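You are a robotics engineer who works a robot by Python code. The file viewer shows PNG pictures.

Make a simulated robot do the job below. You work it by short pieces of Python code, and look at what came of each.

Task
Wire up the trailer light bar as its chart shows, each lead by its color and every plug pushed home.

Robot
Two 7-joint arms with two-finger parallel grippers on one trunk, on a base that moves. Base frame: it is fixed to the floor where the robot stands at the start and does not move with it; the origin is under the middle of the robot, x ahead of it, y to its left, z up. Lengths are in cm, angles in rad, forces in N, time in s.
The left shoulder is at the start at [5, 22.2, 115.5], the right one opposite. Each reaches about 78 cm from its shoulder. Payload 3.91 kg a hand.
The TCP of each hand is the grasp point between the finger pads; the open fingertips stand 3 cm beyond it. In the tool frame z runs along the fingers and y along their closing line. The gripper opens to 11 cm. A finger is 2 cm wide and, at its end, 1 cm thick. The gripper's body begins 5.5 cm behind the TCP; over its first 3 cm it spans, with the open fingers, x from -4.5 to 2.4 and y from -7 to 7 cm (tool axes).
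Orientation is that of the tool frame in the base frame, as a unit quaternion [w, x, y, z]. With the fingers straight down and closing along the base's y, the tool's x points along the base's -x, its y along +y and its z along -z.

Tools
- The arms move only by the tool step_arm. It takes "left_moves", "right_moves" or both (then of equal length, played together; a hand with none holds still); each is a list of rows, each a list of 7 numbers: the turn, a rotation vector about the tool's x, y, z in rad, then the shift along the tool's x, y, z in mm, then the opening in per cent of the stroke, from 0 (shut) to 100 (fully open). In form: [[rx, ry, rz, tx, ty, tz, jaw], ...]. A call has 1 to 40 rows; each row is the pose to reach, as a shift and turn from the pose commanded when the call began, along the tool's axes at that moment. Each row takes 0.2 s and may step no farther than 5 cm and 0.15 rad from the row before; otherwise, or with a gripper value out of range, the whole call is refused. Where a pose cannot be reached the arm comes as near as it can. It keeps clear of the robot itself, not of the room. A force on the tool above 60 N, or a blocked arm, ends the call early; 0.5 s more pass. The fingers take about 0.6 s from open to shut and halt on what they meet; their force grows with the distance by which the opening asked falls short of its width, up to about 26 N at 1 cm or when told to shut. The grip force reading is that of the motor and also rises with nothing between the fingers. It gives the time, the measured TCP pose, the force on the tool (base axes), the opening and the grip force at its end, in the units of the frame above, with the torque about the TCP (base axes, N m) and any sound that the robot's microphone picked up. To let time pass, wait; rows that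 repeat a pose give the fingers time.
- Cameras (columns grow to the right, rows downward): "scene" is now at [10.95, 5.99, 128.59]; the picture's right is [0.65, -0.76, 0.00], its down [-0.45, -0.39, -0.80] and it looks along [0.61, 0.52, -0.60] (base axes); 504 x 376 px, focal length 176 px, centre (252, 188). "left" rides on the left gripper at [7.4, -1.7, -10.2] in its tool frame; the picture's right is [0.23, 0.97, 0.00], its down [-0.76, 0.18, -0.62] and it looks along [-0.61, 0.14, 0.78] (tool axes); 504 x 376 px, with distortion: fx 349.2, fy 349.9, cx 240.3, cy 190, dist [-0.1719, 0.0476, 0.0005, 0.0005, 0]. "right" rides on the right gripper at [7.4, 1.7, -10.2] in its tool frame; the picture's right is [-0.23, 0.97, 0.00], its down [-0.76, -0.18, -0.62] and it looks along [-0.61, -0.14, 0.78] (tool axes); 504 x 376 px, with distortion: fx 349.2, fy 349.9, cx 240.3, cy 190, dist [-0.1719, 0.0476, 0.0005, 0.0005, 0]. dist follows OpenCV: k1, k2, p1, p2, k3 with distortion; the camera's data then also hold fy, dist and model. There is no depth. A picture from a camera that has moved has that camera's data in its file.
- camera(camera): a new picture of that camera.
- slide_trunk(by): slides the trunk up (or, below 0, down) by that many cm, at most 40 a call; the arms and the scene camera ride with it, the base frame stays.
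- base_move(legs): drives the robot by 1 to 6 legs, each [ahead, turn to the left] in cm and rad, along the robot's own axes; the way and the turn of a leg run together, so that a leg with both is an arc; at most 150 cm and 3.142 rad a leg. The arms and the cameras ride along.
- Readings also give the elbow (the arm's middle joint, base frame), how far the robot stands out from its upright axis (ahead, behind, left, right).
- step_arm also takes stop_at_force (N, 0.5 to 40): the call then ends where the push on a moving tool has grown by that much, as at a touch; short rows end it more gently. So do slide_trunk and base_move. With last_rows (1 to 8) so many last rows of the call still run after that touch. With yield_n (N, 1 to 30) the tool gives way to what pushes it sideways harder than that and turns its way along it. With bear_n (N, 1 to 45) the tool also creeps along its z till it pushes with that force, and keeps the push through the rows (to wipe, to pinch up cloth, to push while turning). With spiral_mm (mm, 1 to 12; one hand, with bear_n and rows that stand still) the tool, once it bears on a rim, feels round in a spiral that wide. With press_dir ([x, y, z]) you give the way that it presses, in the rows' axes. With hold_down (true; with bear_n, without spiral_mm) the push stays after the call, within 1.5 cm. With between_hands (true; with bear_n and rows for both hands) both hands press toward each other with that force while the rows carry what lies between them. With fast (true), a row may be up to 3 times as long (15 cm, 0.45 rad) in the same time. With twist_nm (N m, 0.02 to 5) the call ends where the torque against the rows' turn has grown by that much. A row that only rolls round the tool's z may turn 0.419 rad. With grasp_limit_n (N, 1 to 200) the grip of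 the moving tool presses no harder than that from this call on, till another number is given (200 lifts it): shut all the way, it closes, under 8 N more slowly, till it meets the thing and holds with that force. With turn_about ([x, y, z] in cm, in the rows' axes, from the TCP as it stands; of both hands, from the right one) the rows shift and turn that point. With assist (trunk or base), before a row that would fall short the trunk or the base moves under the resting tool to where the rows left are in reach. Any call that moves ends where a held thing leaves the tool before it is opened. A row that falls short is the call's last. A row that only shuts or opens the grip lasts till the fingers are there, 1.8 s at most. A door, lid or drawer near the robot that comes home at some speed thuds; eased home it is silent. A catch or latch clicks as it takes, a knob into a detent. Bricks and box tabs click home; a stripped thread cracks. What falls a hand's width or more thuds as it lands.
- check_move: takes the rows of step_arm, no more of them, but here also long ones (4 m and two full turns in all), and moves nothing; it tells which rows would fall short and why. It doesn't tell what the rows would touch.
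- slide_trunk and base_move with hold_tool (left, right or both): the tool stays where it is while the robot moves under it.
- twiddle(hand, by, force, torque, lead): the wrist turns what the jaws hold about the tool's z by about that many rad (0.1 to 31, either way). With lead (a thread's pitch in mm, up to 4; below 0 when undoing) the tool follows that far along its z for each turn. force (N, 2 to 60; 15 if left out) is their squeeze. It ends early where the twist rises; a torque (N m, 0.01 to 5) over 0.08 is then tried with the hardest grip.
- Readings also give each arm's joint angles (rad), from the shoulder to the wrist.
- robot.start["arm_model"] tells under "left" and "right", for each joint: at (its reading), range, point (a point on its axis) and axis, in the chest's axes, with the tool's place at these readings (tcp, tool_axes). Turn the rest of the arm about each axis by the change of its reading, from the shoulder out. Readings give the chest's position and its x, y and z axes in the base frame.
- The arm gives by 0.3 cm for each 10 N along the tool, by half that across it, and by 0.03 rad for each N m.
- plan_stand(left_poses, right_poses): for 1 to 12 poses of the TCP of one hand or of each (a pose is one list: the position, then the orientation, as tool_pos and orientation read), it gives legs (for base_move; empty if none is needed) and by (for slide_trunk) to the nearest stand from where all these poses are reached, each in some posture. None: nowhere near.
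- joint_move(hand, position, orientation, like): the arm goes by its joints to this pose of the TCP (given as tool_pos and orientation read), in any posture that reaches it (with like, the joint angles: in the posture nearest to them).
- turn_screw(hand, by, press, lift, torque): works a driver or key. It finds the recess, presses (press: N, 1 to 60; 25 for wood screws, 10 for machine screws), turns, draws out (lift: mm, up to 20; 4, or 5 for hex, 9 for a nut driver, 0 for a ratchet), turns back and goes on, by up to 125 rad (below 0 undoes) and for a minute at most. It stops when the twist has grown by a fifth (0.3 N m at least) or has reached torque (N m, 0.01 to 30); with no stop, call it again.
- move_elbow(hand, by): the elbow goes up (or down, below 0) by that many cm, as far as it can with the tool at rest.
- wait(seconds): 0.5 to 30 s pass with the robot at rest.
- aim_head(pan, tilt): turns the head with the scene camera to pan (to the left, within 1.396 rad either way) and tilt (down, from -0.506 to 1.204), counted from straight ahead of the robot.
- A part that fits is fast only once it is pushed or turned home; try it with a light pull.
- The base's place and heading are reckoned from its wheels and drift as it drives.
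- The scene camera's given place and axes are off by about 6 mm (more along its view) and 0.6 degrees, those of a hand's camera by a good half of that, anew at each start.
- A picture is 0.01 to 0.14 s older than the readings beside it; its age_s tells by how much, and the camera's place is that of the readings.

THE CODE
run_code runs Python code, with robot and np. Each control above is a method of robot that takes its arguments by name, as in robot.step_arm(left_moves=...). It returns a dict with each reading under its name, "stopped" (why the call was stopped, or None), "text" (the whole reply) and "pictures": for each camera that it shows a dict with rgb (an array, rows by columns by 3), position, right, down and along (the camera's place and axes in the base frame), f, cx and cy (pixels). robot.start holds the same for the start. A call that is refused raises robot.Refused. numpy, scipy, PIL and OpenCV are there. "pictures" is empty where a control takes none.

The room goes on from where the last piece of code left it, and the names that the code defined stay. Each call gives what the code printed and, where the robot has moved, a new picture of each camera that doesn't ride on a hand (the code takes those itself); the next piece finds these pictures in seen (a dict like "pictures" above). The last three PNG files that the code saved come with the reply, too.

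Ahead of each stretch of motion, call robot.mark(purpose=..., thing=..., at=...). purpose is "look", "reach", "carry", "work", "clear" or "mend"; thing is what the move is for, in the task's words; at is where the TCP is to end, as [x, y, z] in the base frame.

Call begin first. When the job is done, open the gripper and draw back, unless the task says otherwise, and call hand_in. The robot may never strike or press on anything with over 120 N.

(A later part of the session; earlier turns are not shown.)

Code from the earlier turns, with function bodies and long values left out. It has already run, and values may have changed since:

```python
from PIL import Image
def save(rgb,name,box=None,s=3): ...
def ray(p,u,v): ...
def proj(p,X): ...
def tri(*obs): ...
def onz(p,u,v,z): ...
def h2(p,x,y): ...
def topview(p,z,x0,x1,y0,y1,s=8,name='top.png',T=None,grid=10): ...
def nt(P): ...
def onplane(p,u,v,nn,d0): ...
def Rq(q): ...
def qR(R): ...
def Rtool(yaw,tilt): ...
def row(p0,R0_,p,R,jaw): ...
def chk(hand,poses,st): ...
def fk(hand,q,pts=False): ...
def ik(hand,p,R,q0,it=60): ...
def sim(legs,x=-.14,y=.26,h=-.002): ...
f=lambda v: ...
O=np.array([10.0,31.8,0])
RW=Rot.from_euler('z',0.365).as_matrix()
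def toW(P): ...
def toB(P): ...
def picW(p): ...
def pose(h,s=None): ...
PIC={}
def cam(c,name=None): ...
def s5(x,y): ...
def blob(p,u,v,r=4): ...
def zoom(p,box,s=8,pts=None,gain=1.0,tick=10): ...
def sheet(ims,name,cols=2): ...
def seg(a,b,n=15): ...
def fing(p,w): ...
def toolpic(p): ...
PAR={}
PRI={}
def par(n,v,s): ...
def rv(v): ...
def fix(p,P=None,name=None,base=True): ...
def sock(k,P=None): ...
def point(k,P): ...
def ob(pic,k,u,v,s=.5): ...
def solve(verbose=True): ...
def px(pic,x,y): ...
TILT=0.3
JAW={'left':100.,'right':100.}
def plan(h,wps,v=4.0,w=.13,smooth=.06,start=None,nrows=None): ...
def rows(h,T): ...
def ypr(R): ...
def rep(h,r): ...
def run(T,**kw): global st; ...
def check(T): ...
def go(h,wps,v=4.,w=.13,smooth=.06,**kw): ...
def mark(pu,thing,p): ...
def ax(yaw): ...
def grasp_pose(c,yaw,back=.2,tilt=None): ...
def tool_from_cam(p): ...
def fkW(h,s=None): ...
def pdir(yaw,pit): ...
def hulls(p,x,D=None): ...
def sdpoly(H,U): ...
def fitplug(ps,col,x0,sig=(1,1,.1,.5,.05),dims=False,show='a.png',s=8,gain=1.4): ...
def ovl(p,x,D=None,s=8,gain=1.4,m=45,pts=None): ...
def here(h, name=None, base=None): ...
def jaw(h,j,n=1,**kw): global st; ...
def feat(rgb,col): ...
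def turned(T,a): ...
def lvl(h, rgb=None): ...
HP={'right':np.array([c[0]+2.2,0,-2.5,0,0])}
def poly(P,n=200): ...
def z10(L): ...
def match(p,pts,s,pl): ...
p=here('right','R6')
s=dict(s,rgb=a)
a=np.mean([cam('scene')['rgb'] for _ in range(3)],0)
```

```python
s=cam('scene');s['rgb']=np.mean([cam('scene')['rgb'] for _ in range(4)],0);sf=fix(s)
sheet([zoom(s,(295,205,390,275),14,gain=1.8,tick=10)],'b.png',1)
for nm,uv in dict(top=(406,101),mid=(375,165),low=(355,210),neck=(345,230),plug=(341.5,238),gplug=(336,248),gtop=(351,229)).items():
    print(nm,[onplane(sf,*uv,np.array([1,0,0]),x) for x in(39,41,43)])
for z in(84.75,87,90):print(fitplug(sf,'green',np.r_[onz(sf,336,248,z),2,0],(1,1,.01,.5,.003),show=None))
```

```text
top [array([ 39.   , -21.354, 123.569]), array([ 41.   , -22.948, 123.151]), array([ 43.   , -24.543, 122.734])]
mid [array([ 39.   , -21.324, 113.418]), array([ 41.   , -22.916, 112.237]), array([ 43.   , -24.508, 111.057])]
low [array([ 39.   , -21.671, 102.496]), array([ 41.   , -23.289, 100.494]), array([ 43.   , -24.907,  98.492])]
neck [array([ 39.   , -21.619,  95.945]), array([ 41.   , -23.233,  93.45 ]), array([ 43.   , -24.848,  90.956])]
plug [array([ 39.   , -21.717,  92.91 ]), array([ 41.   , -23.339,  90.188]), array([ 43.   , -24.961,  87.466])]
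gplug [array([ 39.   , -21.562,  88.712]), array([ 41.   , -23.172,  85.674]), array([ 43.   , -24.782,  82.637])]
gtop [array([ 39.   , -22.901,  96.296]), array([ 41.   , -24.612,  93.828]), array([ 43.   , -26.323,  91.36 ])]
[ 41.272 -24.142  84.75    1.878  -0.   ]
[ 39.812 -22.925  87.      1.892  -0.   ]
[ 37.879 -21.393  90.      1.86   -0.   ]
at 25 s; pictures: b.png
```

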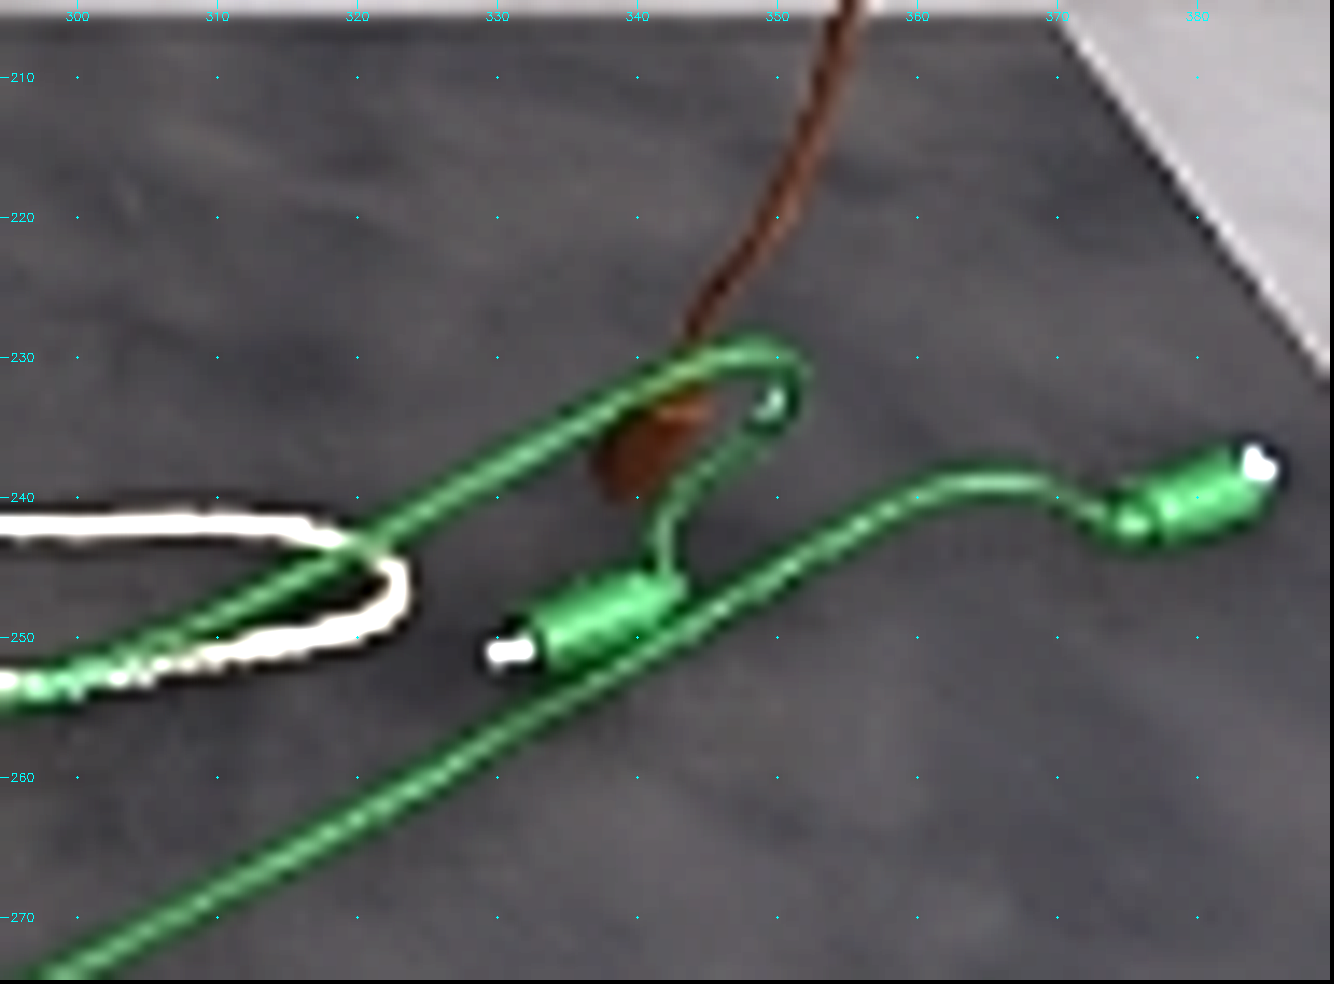

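```python
go('right',[([53,-25,127],Rtool(-.5,.6),0)],v=4.5)
a=np.mean([cam('scene')['rgb'] for _ in range(2)],0);save(a,'b.png',(240,150,410,300),7)
```

```text
right t 26.0 pos [ 53.056 -25.07  127.1  ] ypr [-0.496  0.602  0.003] F [ 0.316 -0.014  0.1  ] grip 1.16 25.7 q [2.265, 0.646, -1.702, 1.429, 1.501, -1.735, 1.178] stop None
   >> right joints allow a turn about the tool's z of: [1.745, -4.189]
at 27 s; pictures: scene, b.png
```

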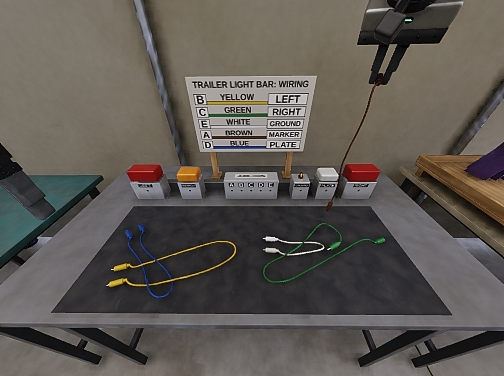

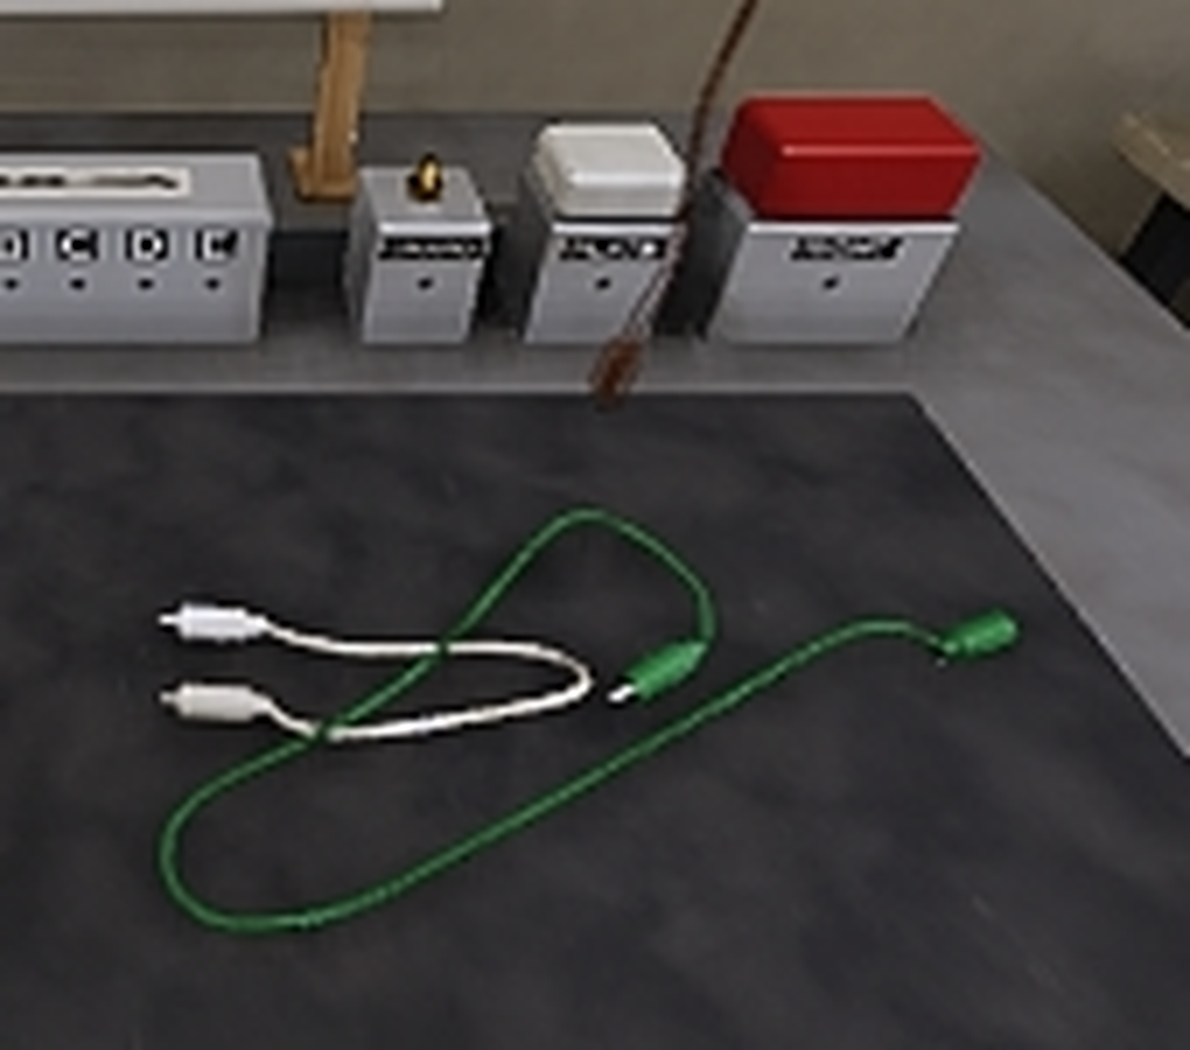

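```python
sf=fix(cam('scene'));print(onplane(sf,327.5,203,np.array([1,0,0]),51.5))
mark('carry','brown plug to MARKER',[58.5,23.7,91])
st=robot.base_move(legs=[[0,0.6]]);rep('right',st);print(st['robot x, y, heading'])
st=robot.aim_head(pan=-0.55,tilt=0.66)
BASE=2;par('base2',np.zeros(3),[.4,.4,.015])
s=cam('scene','S7');s['base']=2
sheet([zoom(s,(100,100,420,320),4,proj(fix(s),[sock(k) for k in 'LMABCDEGPR']),tick=50)],'b.png',1)
```

```text
[ 51.5   -22.5    93.031]
right t 31.6 pos [ 58.071   8.587 127.2  ] ypr [0.093 0.605 0.003] F [ 1.349  0.448 -0.3  ] grip 1.16 25.5 q [2.265, 0.644, -1.7, 1.426, 1.499, -1.735, 1.176] stop None
[10.15, 31.68, 0.951]
at 34 s; pictures: scene, b.png
```

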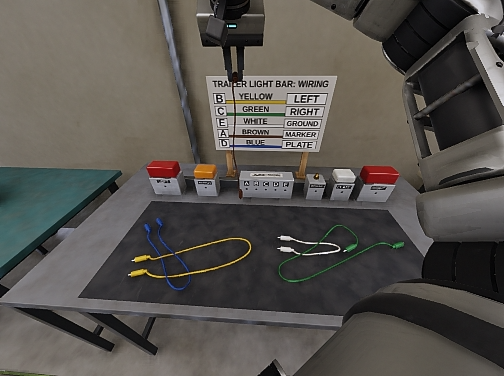

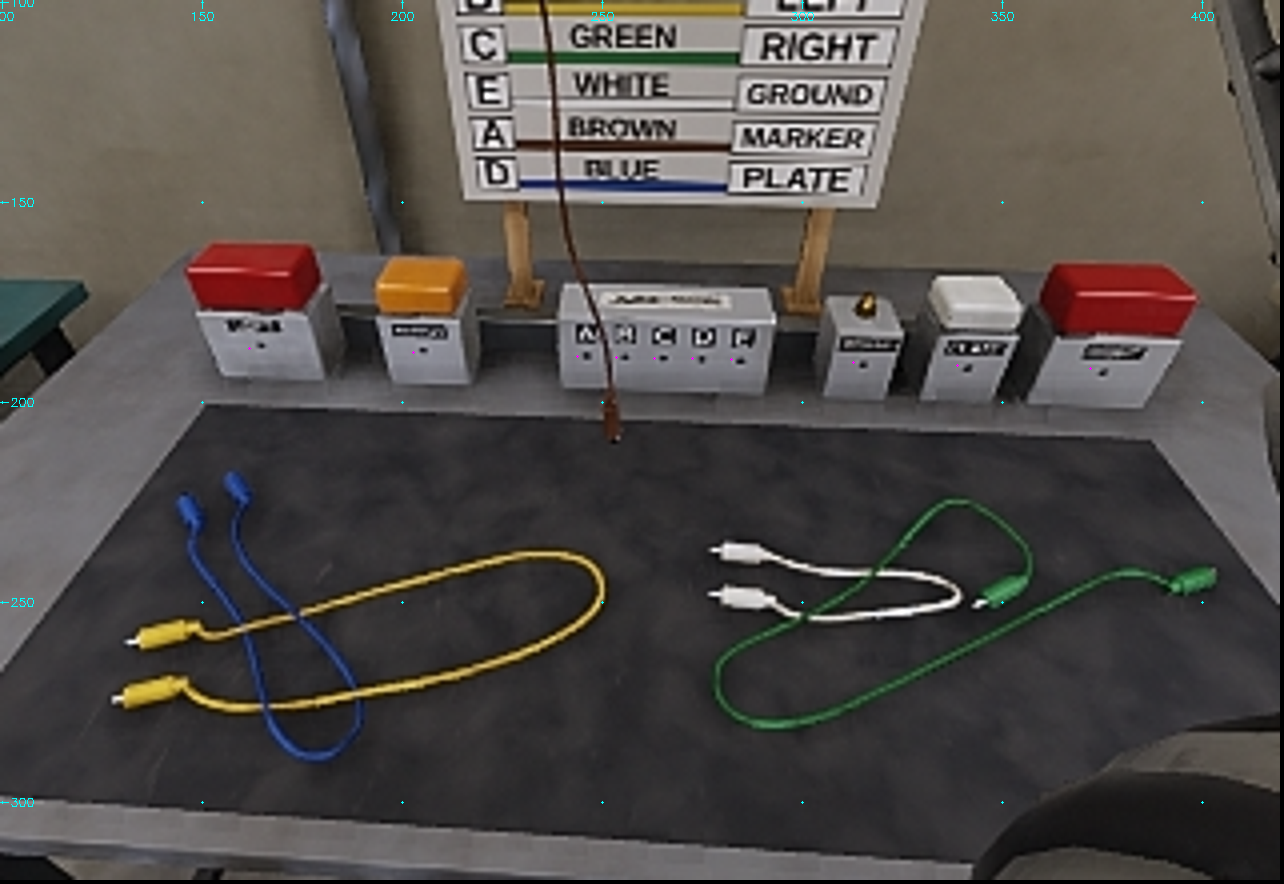

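```python
def rebase():
    global O,RW
    n='base%d'%BASE;b=PAR[n].copy();Z=rv([0,0,b[2]]);d=np.r_[b[:2],0]
    for q in PIC.values():
        if q.get('base')==BASE:
            q['position']=Z@q['position']+d
            for k in('right','down','along'):q[k]=Z@q[k]
    RW=RW@Z.T;O=O-RW@d;PAR[n]=np.zeros(3);PRI[n]=(PRI[n][0]-b,PRI[n][1])
s=PIC['S7']
for k in 'LMACDEGPR':
    uv=proj(fix(s),sock(k))+[2.5,0];ob('S7',('s',k),*blob(s,*uv,2)[1:],.3)
ob('S7',('mat',1,1),150.7,200.5,.6);ob('S7',('mat',1,-1),387.3,209.7,.6)
solve(False);print(PAR['base2'],PAR['bar']);rebase()
def ins_pose(h,S,gap,dy=0,dz=0):
    yaw=-PAR['bar'][1];Z=rv([0,0,yaw]);hp=HP[h]
    return np.array(S)+Z@(np.array([-gap-1.4,dy,dz])-hp[:3]),Rtool(yaw,TILT)   # gap: barrel front to face
pp,pR=ins_pose('right',sock('M'),3.4,.9)
go('right',[([55,4,119],Rtool(0,.5),0),([51,15,104],Rtool(0,.35),0),(pp+[-2.5,-1,3],pR,0),(pp,pR,0)],v=3.5)
p=here('right','R8')
def held(h): 
    tp,tR=pose(h);M=tR@Rtool(0,TILT).T;a=M@pdir(*HP[h][3:5]);return np.r_[tp+M@HP[h][:3],np.arctan2(a[1],a[0]),np.arcsin(a[2])]
sheet([ovl(p,held('right'),s=5,m=95,pts=proj(p,sock('M')))],'a.png',1)
save(cam('scene')['rgb'],'b.png',(130,130,330,280),6)
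```

```text
rms 0.3221381993020248 []
[ 0.008 -0.035  0.014] [63.857  0.007 88.407]
right t 41.3 pos [58.134 24.702 90.87 ] ypr [-0.003  0.301 -0.002] F [ 0.144 -0.479  0.1  ] grip 1.16 25.9 q [1.571, 0.188, -1.857, 0.909, 1.449, -1.279, 1.386] stop None
   >> right joints allow a turn about the tool's z of: [1.571, -4.363]
at 41 s; pictures: scene, a.png, b.png
```

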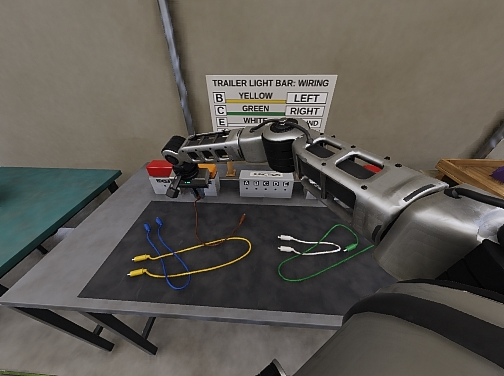

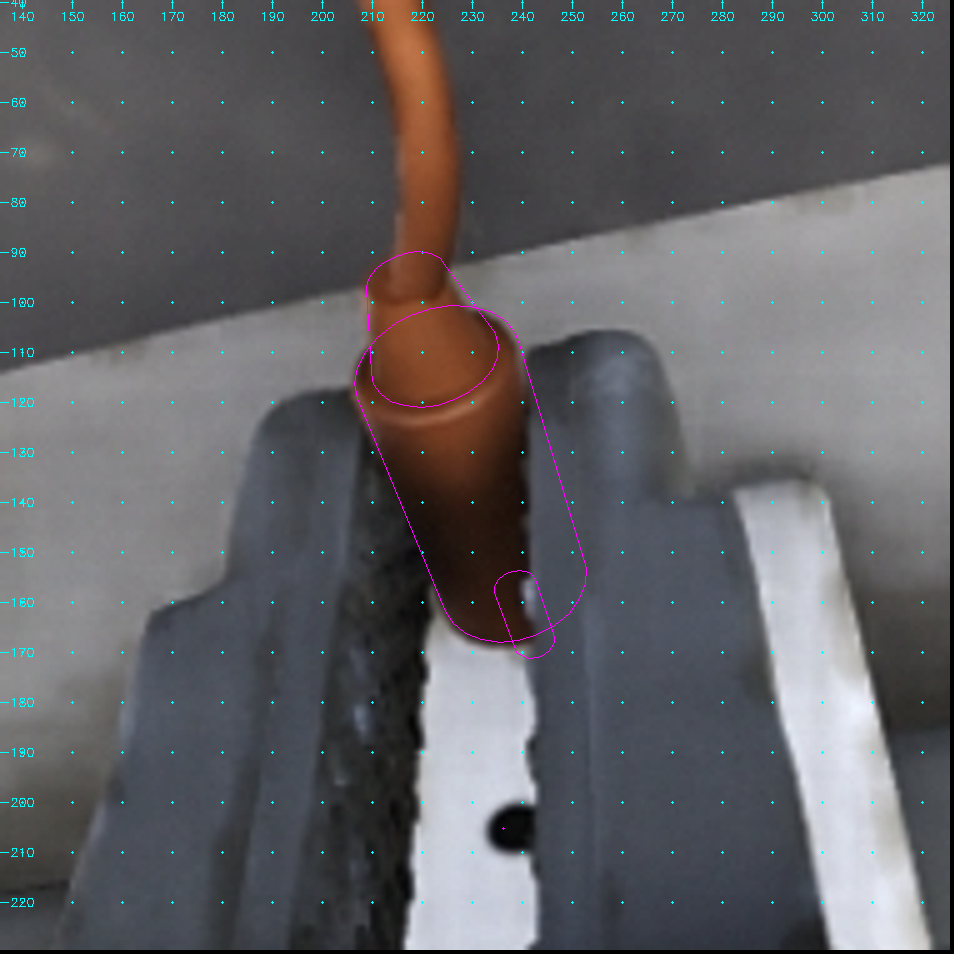

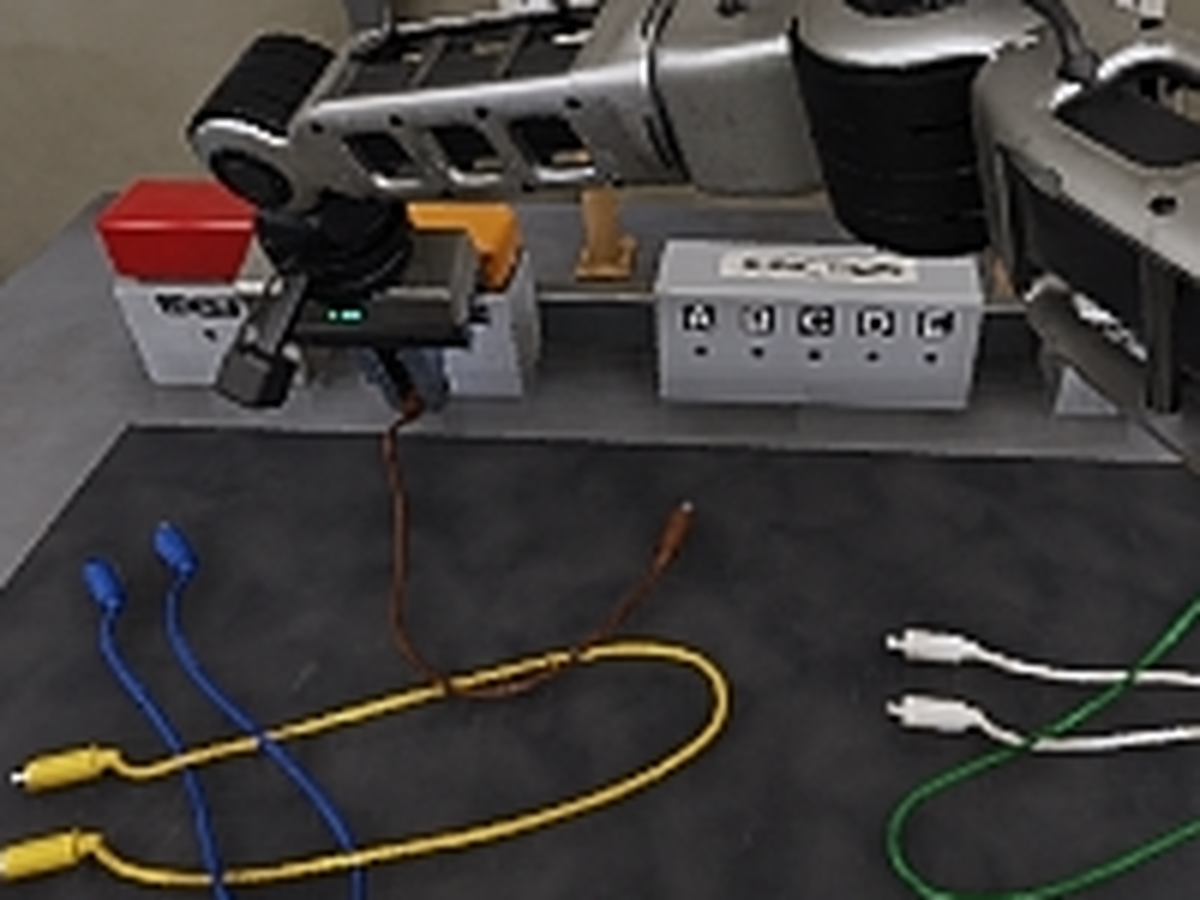

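```python
def sock_from(p,k,u,v):
    S=sock(k);o,d=ray(p,u,v);return o+d*((S-o)@d)
SS=sock_from(p,'M',238.8,205.3);print(SS,sock('M'));ob('R8',('s','M'),238.8,205.3,.5)
mark('work','brown plug into MARKER',ins_pose('right',SS,0)[0])
go('right',[(*ins_pose('right',SS,1.3),0)],v=1.5)
r=run({'right':[(*ins_pose('right',SS,g),0) for g in np.arange(1.15,-.4,-.15)]},stop_at_force=6)
def depth(h,S): x=held(h);return S-(x[:3]+1.4*pdir(x[3],x[4]))
print('gap',depth('right',SS),r['right_wrist_torque'])
p=here('right');sheet([ovl(p,held('right'),s=6,m=70,pts=proj(p,SS),gain=2)],'a.png',1)
```

```text
[64.063 23.829 88.423] [64.028 23.698 88.407]
right t 42.7 pos [60.678 23.771 90.89 ] ypr [-0.003  0.299 -0.002] F [0.103 0.282 0.2  ] grip 1.16 25.7 q [1.555, 0.19, -1.84, 0.813, 1.456, -1.269, 1.288] stop None
   >> right joints allow a turn about the tool's z of: [1.745, -4.189]
right t 45.1 pos [61.602 23.965 90.84 ] ypr [-0.011  0.29   0.007] F [-0.593  2.453  0.3  ] grip 1.16 25.9 q [1.543, 0.175, -1.822, 0.752, 1.463, -1.265, 1.246] stop stopped in row 9 (right hand): the force on the tool changed by as much as was asked; the commanded pose now lies on the row's line, as far along as the tool got
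   >> right joints allow a turn about the tool's z of: [1.745, -4.189]
   >> stopped in row 9 (right hand): the force on the tool changed by as much as was asked; the commanded pose now lies on the row's line, as far along as the tool got
gap [ 0.371 -0.136  0.103] [0.05, 0.01, 0.09]
at 45 s; pictures: scene, a.png
```

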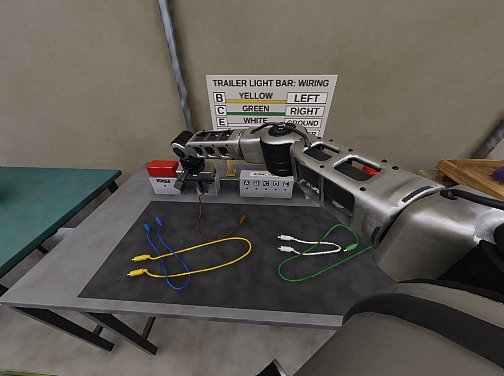

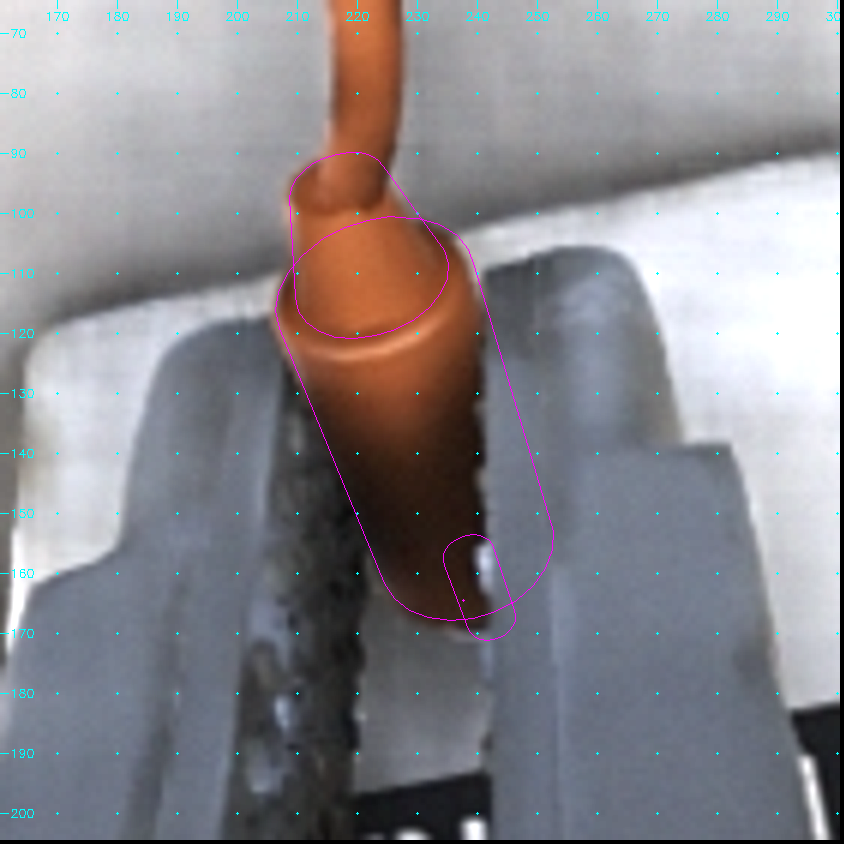

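```python
p0,Rh=pose('right')
r=run({'right':[(p0+[d,min(d,.1),0],Rh,0) for d in np.arange(.12,1.3,.12)]},stop_at_force=16)
print('gap',depth('right',SS),r['right_wrist_torque'])
p=here('right');sheet([ovl(p,held('right'),s=6,m=70,pts=proj(p,SS),gain=2)],'a.png',1)
```

```text
right t 47.5 pos [62.046 23.899 90.96 ] ypr [-0.008  0.281  0.002] F [-13.622  -1.722   1.8  ] grip 1.16 26.0 q [1.529, 0.138, -1.806, 0.658, 1.477, -1.276, 1.182] stop None
   >> right joints allow a turn about the tool's z of: [1.745, -4.189]
   >> heard: snap
gap [-0.05  -0.059  0.003] [-0.15, 0.24, -0.06]
at 47 s; pictures: scene, a.png
```

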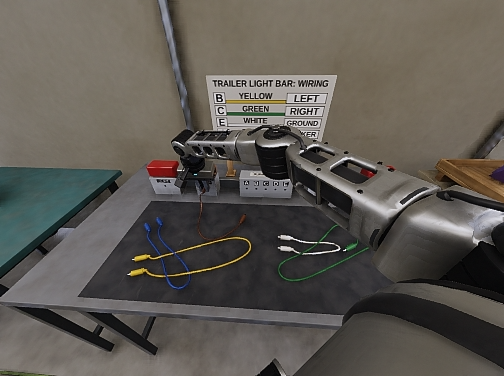

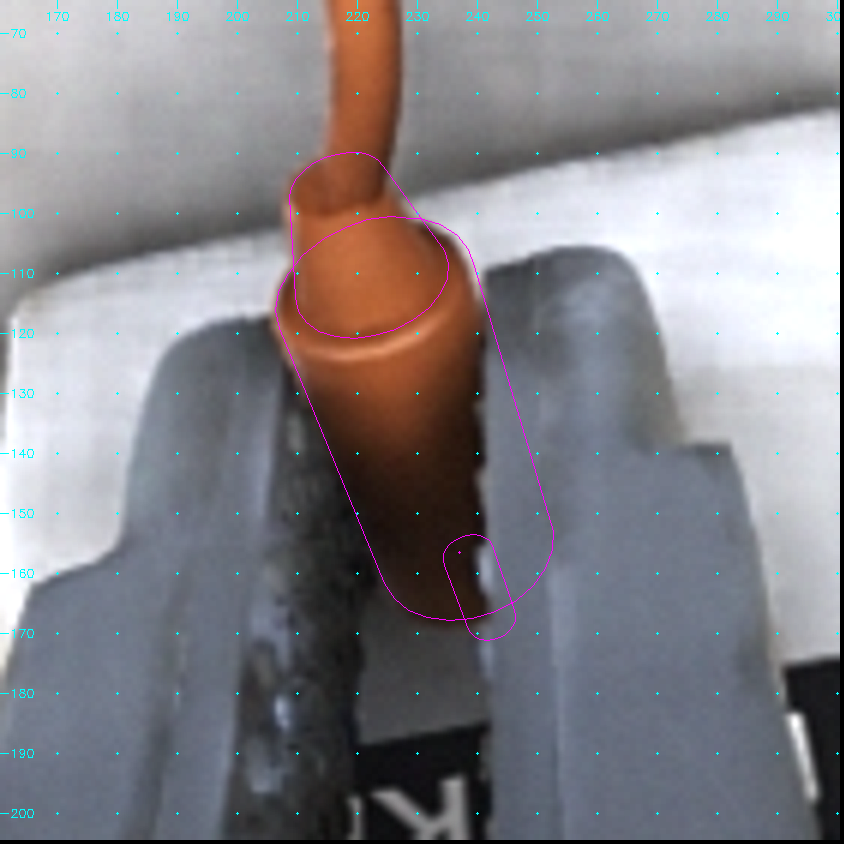

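```python
def rel(h,ds,j=None,**kw):
    global st
    R=pose(h)[1];js=j if isinstance(j,list) else [JAW[h] if j is None else j]*len(ds)
    st=robot.step_arm(**{h+'_moves':[[0,0,0]+[float(a) for a in 10*R.T@np.array(d,float)]+[float(k)] for d,k in zip(ds,js)]},**kw);JAW[h]=js[-1];rep(h,st);return st
rel('right',[[-.4,0,0],[-.75,0,0],[-.95,0,0]])
print('gap',depth('right',SS),st['right_wrist_torque'])
s=cam('scene');sf=fix(s);FO=250
x=fitplug(sf,'brown',np.r_[onz(sf,242,218,84.78),-.4,0],(1,1,.01,.5,.003),show=None);print(x)
sheet([ovl(sf,x,s=14,m=25,gain=2)],'a.png',1)
```

```text
right t 48.2 pos [62.001 23.894 90.93 ] ypr [-0.013  0.296  0.006] F [ 1.166  2.022 -0.1  ] grip 1.16 26.4 q [1.536, 0.161, -1.813, 0.714, 1.456, -1.267, 1.225] stop None
   >> right joints allow a turn about the tool's z of: [1.745, -4.189]
gap [-0.044 -0.058  0.001] [0.07, 0.02, 0.05]
[51.839  8.435 84.78  -0.323  0.   ]
at 48 s; pictures: scene, a.png
```

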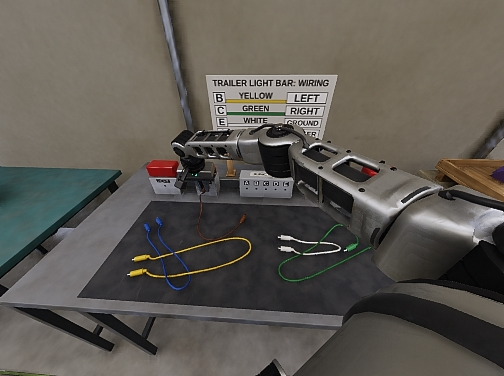

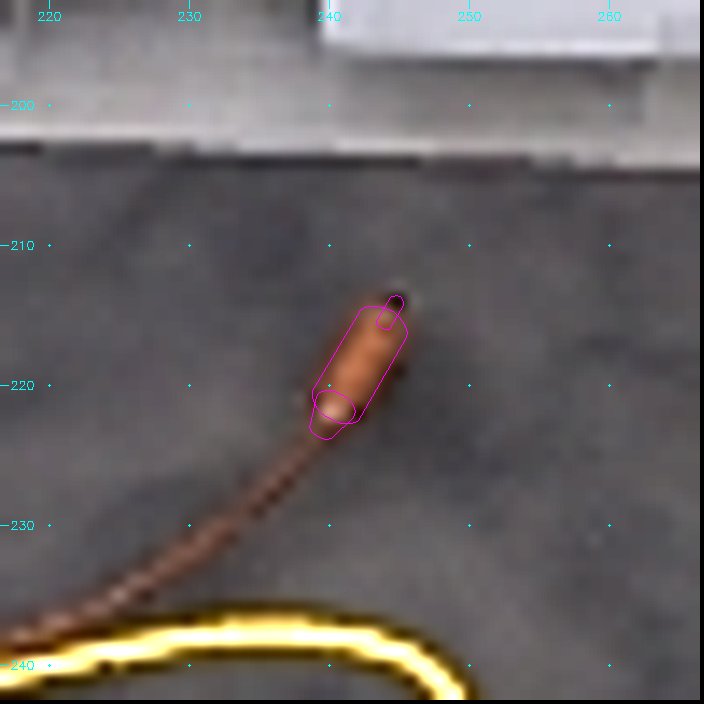

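```python
rel('right',[[-.13,0,0]]);g=depth('right',SS);print('gap',g)
assert g[0]<.12
def release(h,thing):
    p0,R=pose(h);mark('clear',thing,p0-5*R[:,2]);jaw(h,21)
    p0,R=pose(h);return (p0-5*R[:,2],R,21)
w0=release('right','brown plug in MARKER')
p=here('right');im=ovl(p,np.r_[SS-[1.4,0,0],0,0],s=6,m=70,gain=2)
ZP=84.8;gp,gR=grasp_pose(np.r_[x[:2],ZP],x[3]);mark('reach','brown lead, second plug',gp)
go('right',[w0,(gp-9*gR[:,2]+[0,3,0],gR,28),(gp-5*gR[:,2],gR,28)],v=3.5)
p=here('right','R9');FO=100;x=fitplug(p,'brown',np.r_[x[:2],ZP,x[3],0],(1,1,.01,.5,.003),show=None);print(x)
sheet([im,ovl(p,x,s=6,m=70,gain=1.5)],'a.png')
save(p['rgb'],'b.png',s=2)
```

```text
right t 48.6 pos [61.988 23.888 90.91 ] ypr [-0.012  0.303  0.007] F [ 4.875  2.262 -0.1  ] grip 1.16 26.2 q [1.538, 0.166, -1.815, 0.728, 1.449, -1.264, 1.236] stop None
   >> right joints allow a turn about the tool's z of: [1.745, -4.189]
gap [-0.047 -0.055  0.007]
right t 49.5 pos [61.853 23.895 90.96 ] ypr [-0.013  0.299  0.008] F [-0.103 -0.282  0.2  ] grip 2.27 0.1 q [1.536, 0.166, -1.813, 0.728, 1.45, -1.264, 1.234] stop None
   >> left_mean force: [-0.09, -0.21, -0.35]
   >> right_mean force: [-0.16, 0.45, -0.5]
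   >> right joints allow a turn about the tool's z of: [1.745, -4.189]
right t 52.0 pos [49.14   9.327 92.14 ] ypr [-0.32   0.301 -0.001] F [-0.034 -0.094  0.2  ] grip 2.87 0.1 q [1.702, 0.695, -1.911, 1.852, 1.33, -1.447, 2.115] stop None
   >> right joints allow a turn about the tool's z of: [0.873, -5.061]
[51.813  8.538 84.802 -0.322  0.002]
at 52 s; pictures: scene, a.png, b.png
```

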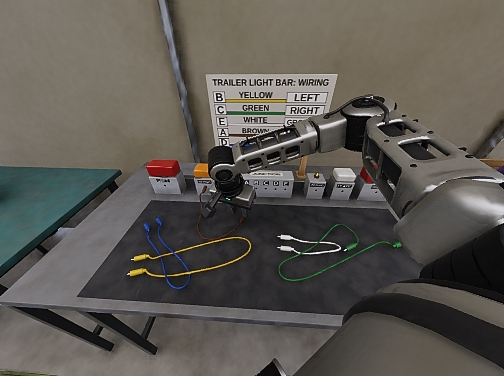

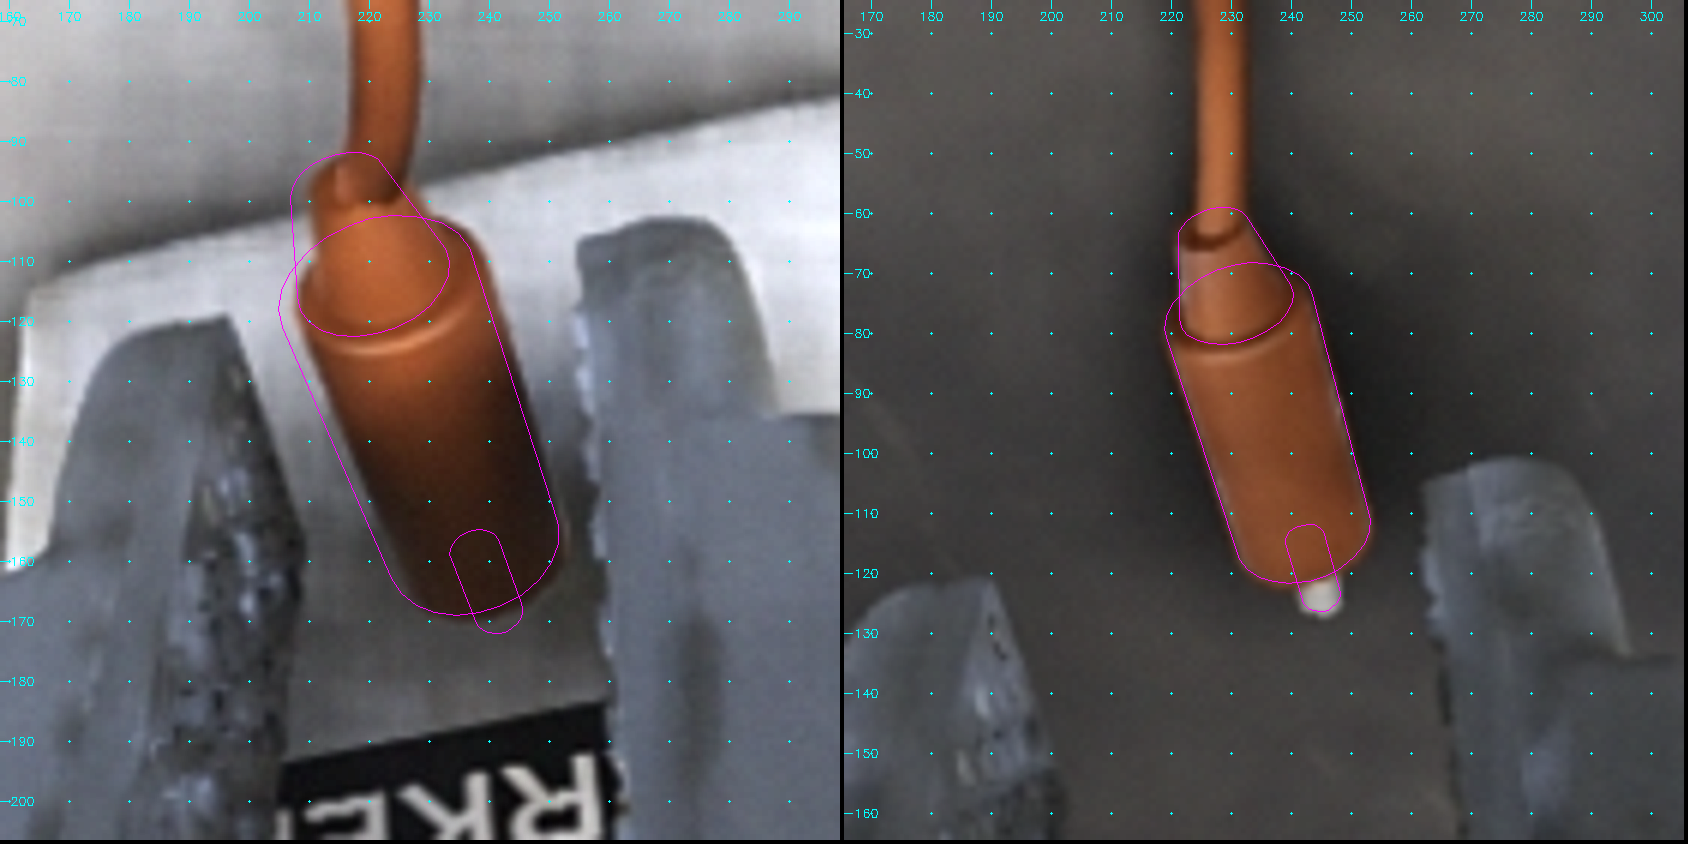

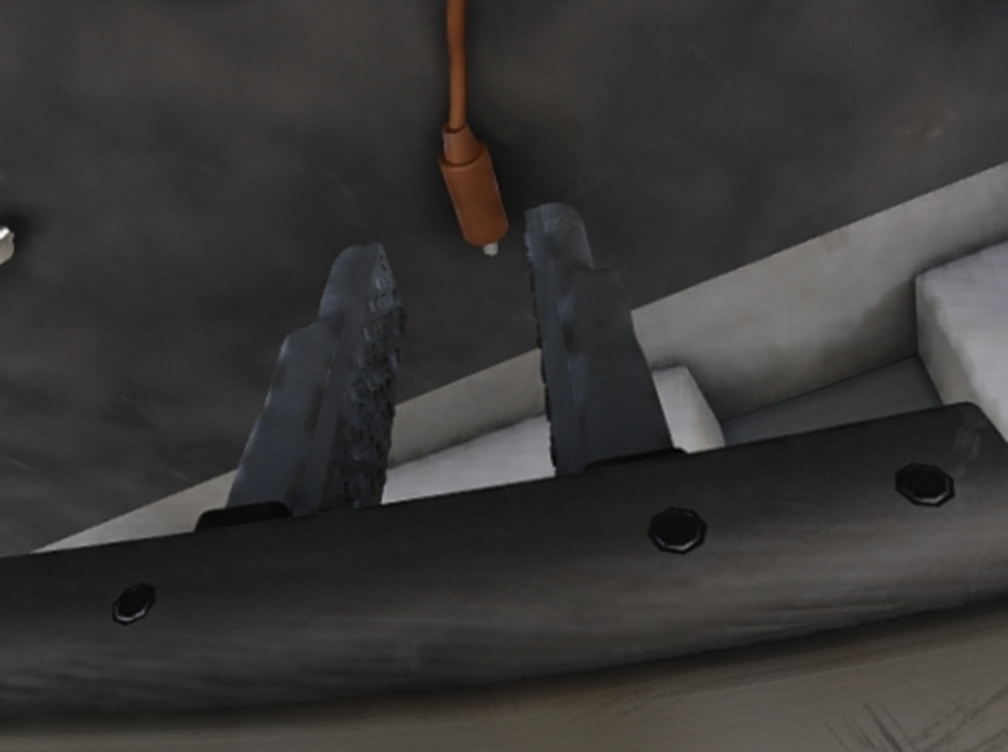

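```python
def pick(h,x,j=28,dz=.05):
    gp,gR=grasp_pose(np.r_[x[:2],ZP+dz],x[3])
    T=plan(h,[(gp,gR,j)],v=2.5);T+=[(gp,gR,j),(gp,gR,0)]
    run({h:T})
    z=(pose(h)[0][2]+tool_from_cam(cam(h))[0][2]+gp[2])/3
    HP[h]=np.array([.97,0,ZP-z,0,0]);print('HP',HP[h])
    return gp,gR
gp,gR=pick('right',x)
q=lvl('right');sheet([ovl(q,HP['right'],s=6,m=60,gain=2)],'a.png',1)
```

```text
right t 53.9 pos [50.996  8.839 87.36 ] ypr [-0.322  0.295 -0.004] F [ 0.726 -0.053 -0.7  ] grip 1.17 26.2 q [1.602, 0.693, -1.943, 1.765, 1.253, -1.358, 2.077] stop None
   >> left_mean force: [-0.24, -0.18, 0.0]
   >> right_mean force: [0.51, -0.19, 0.4]
   >> right joints allow a turn about the tool's z of: [0.873, -5.061]
HP [ 0.97   0.    -2.517  0.     0.   ]
at 54 s; pictures: scene, a.png
```

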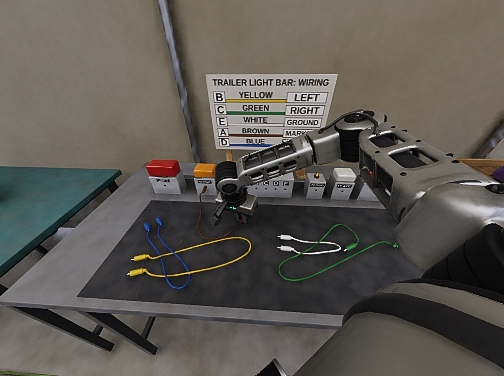

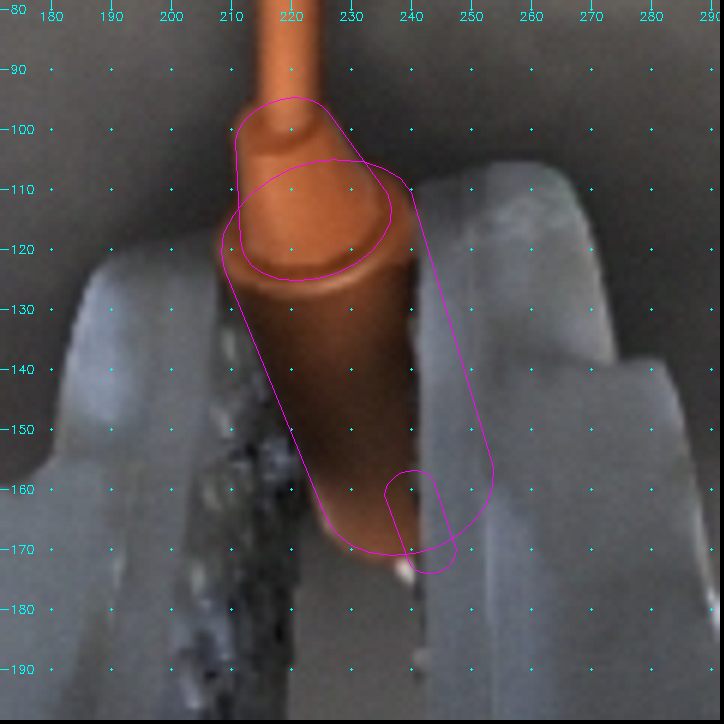

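```python
YB={'right':-.09,'left':0};HP['right'][1]=YB['right']
def present(h,k,thing,via=(),v=3.5,smooth=.07):
    sg=1 if h=='right' else -1;pp,pR=ins_pose(h,sock(k),3.2,1.05*sg)
    mark('carry',thing,ins_pose(h,sock(k),1.3)[0]);go(h,list(via)+[(pp,pR,0)],v=v,smooth=smooth)
    return look(h,k)
def look(h,k):
    p=here(h,'I'+k);uv=proj(p,sock(k));print('expected',uv,'blob',blob(p,*uv,8)[1:])
    c=proj(p,held(h)[:3]);a=ovl(p,held(h),s=6,m=85,pts=uv)
    sheet([a[150:]],'a.png',1);return p
p=present('right','A','brown plug to socket A',[(gp+[.5,0,3],gR,0)],v=2.5,smooth=.12)
```

```text
right t 55.8 pos [58.272  9.051 90.94 ] ypr [-0.015  0.305 -0.001] F [-0.648  0.557  0.1  ] grip 1.17 25.8 q [1.672, 0.742, -1.923, 1.585, 1.328, -1.262, 1.529] stop None
   >> right joints allow a turn about the tool's z of: [1.571, -4.538]
expected [234.36  201.398] blob (np.float64(237.03243423985734), np.float64(201.8521325605588))
at 56 s; pictures: scene, a.png
```

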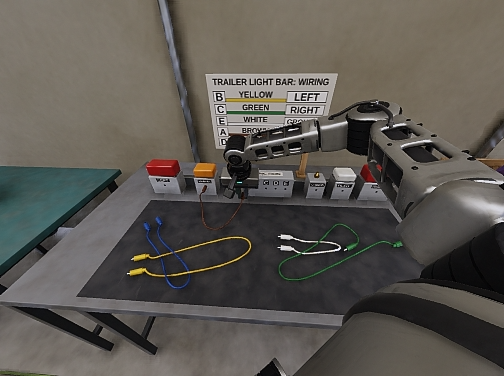

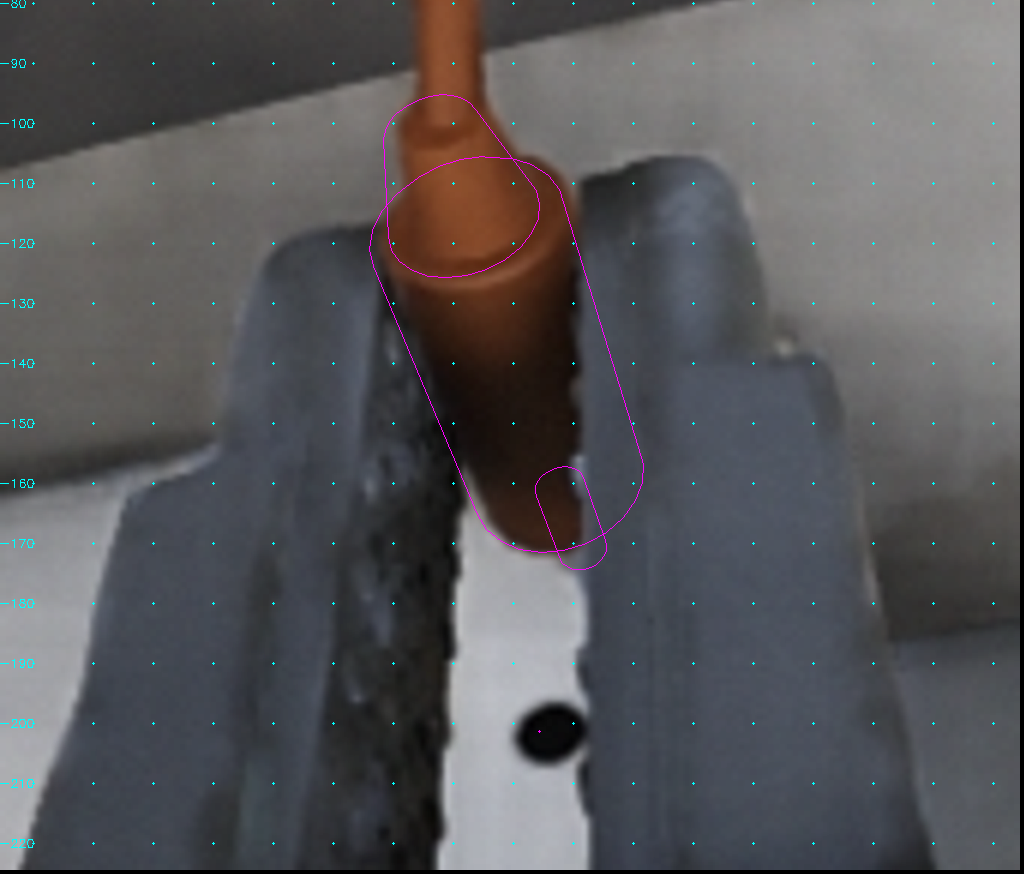

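```python
YB['right']=-.05;HP['right'][1]=-.05
def insert(h,k,u,v,thing,over=.6):
    global SS
    SS=sock_from(p,k,u,v);print('socket',SS,SS-sock(k));ob('I'+k,('s',k),u,v,.5)
    mark('work',thing,ins_pose(h,SS,0)[0])
    p1,R1=ins_pose(h,SS,1.3);go(h,[(ins_pose(h,SS,1.8)[0],R1,0),(p1,R1,0)],v=1.5,smooth=.15)
    a=ax(-PAR['bar'][1]);tot=1.3+over
    r=rel(h,[d*a for d in np.linspace(0,tot,11)[1:]],stop_at_force=18)
    g=depth(h,SS);F=(RW.T@np.array(r[h+'_wrist_force']))[0];print('gap',g)
    if 'snap' in r['text'] and g[0]<.25:
        b=(over+g[0] if not r['stopped'] else -F*.045)+.14
        rel(h,[-.5*b*a,-.85*b*a,-b*a]);print('gap after pull',depth(h,SS))
    else: print('NOT SEATED?')
insert('right','A',236.3,201.6,'brown plug into socket A')
```

```text
socket [63.944  8.041 88.423] [0.03  0.097 0.016]
right t 57.0 pos [60.293  8.29  90.83 ] ypr [-0.005  0.301 -0.002] F [-0.069 -0.188 -0.1  ] grip 1.17 26.3 q [1.66, 0.757, -1.915, 1.524, 1.339, -1.243, 1.449] stop None
   >> right joints allow a turn about the tool's z of: [1.571, -4.363]
right t 59.4 pos [61.629  8.099 90.94 ] ypr [ 0.004  0.286 -0.006] F [-12.779  -3.202   1.4  ] grip 1.17 25.5 q [1.649, 0.735, -1.916, 1.436, 1.379, -1.227, 1.367] stop None
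   >> right joints allow a turn about the tool's z of: [1.571, -4.363]
   >> heard: snap
gap [-0.021  0.004  0.031]
right t 60.3 pos [61.572  8.088 90.89 ] ypr [ 0.003  0.304 -0.001] F [ 2.006 -0.628  1.   ] grip 1.17 26.4 q [1.651, 0.745, -1.918, 1.464, 1.353, -1.222, 1.395] stop None
   >> right joints allow a turn about the tool's z of: [1.571, -4.363]
gap after pull [-0.007 -0.001  0.04 ]
at 60 s; pictures: scene
```

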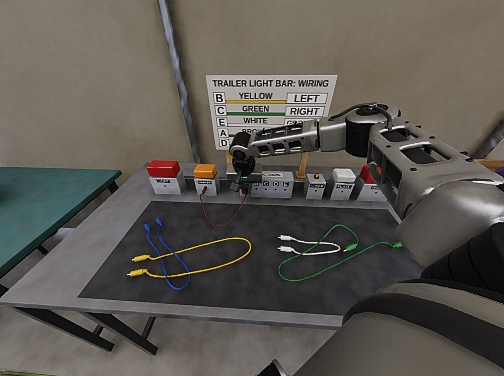

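```python
def approach(h,col,x,thing,via=(),j=28,v=3.5,hov=5,smooth=.07):
    global FO
    gp,gR=grasp_pose(np.r_[x[:2],ZP],x[3]);mark('reach',thing,gp)
    go(h,list(via)+[(gp-(hov+2.5)*gR[:,2],gR,j),(gp-hov*gR[:,2],gR,j)],v=v,smooth=smooth)
    return measure(h,col,x)
def measure(h,col,x):
    global FO
    p=here(h);FO=100;x=fitplug(p,col,np.r_[x[:2],ZP,x[3],0],(1,1,.01,.5,.003),show=None);print(x)
    sheet([zoom(p,(0,0,504,300),2,tick=1000),ovl(p,x,s=5,m=60,gain=1.2)],'a.png');return x
w0=release('right','brown plug in socket A')
x=approach('right','white',[44.95,-5.12,ZP,1.49],'white lead, first plug',[w0])
```

```text
right t 61.1 pos [61.594  8.091 90.84 ] ypr [ 0.001  0.297 -0.002] F [ 0.554 -0.522 -0.2  ] grip 2.25 0.1 q [1.649, 0.744, -1.916, 1.459, 1.36, -1.222, 1.388] stop None
   >> left_mean force: [0.12, -0.15, 0.07]
   >> right_mean force: [0.9, 0.01, 0.89]
   >> right joints allow a turn about the tool's z of: [1.571, -4.363]
right t 64.8 pos [44.545 -7.329 92.05 ] ypr [1.488 0.306 0.003] F [ 0.085 -0.35  -0.4  ] grip 3.15 0.0 q [1.696, 1.614, -1.918, 2.281, 1.494, -1.108, -0.23] stop None
   >> right joints allow a turn about the tool's z of: [3.142, -2.793]
[44.789 -4.668 84.803  1.488  0.002]
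at 65 s; pictures: scene
```

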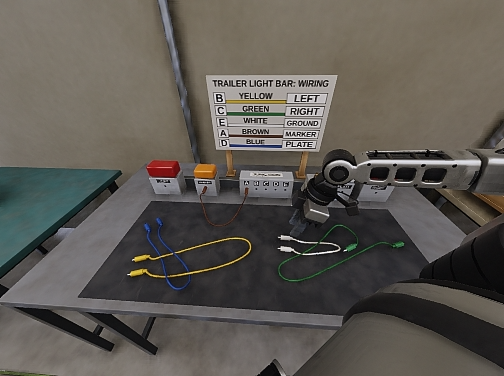

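```python
def measure(h,col,x):
    global FO
    p=here(h);FO=100;x=fitplug(p,col,np.r_[x[:2],ZP,x[3],0],(1,1,.01,.5,.003),show=None);print(x)
    Image.fromarray(np.concatenate([zoom(p,(0,0,504,300),2,tick=1000),ovl(p,x,s=5,m=60,gain=1.2)[:600]],1)).save('a.png');return x
x=measure('right','white',x)
```

```text
[44.788 -4.653 84.8    1.487  0.001]
at 65 s; pictures: a.png
```

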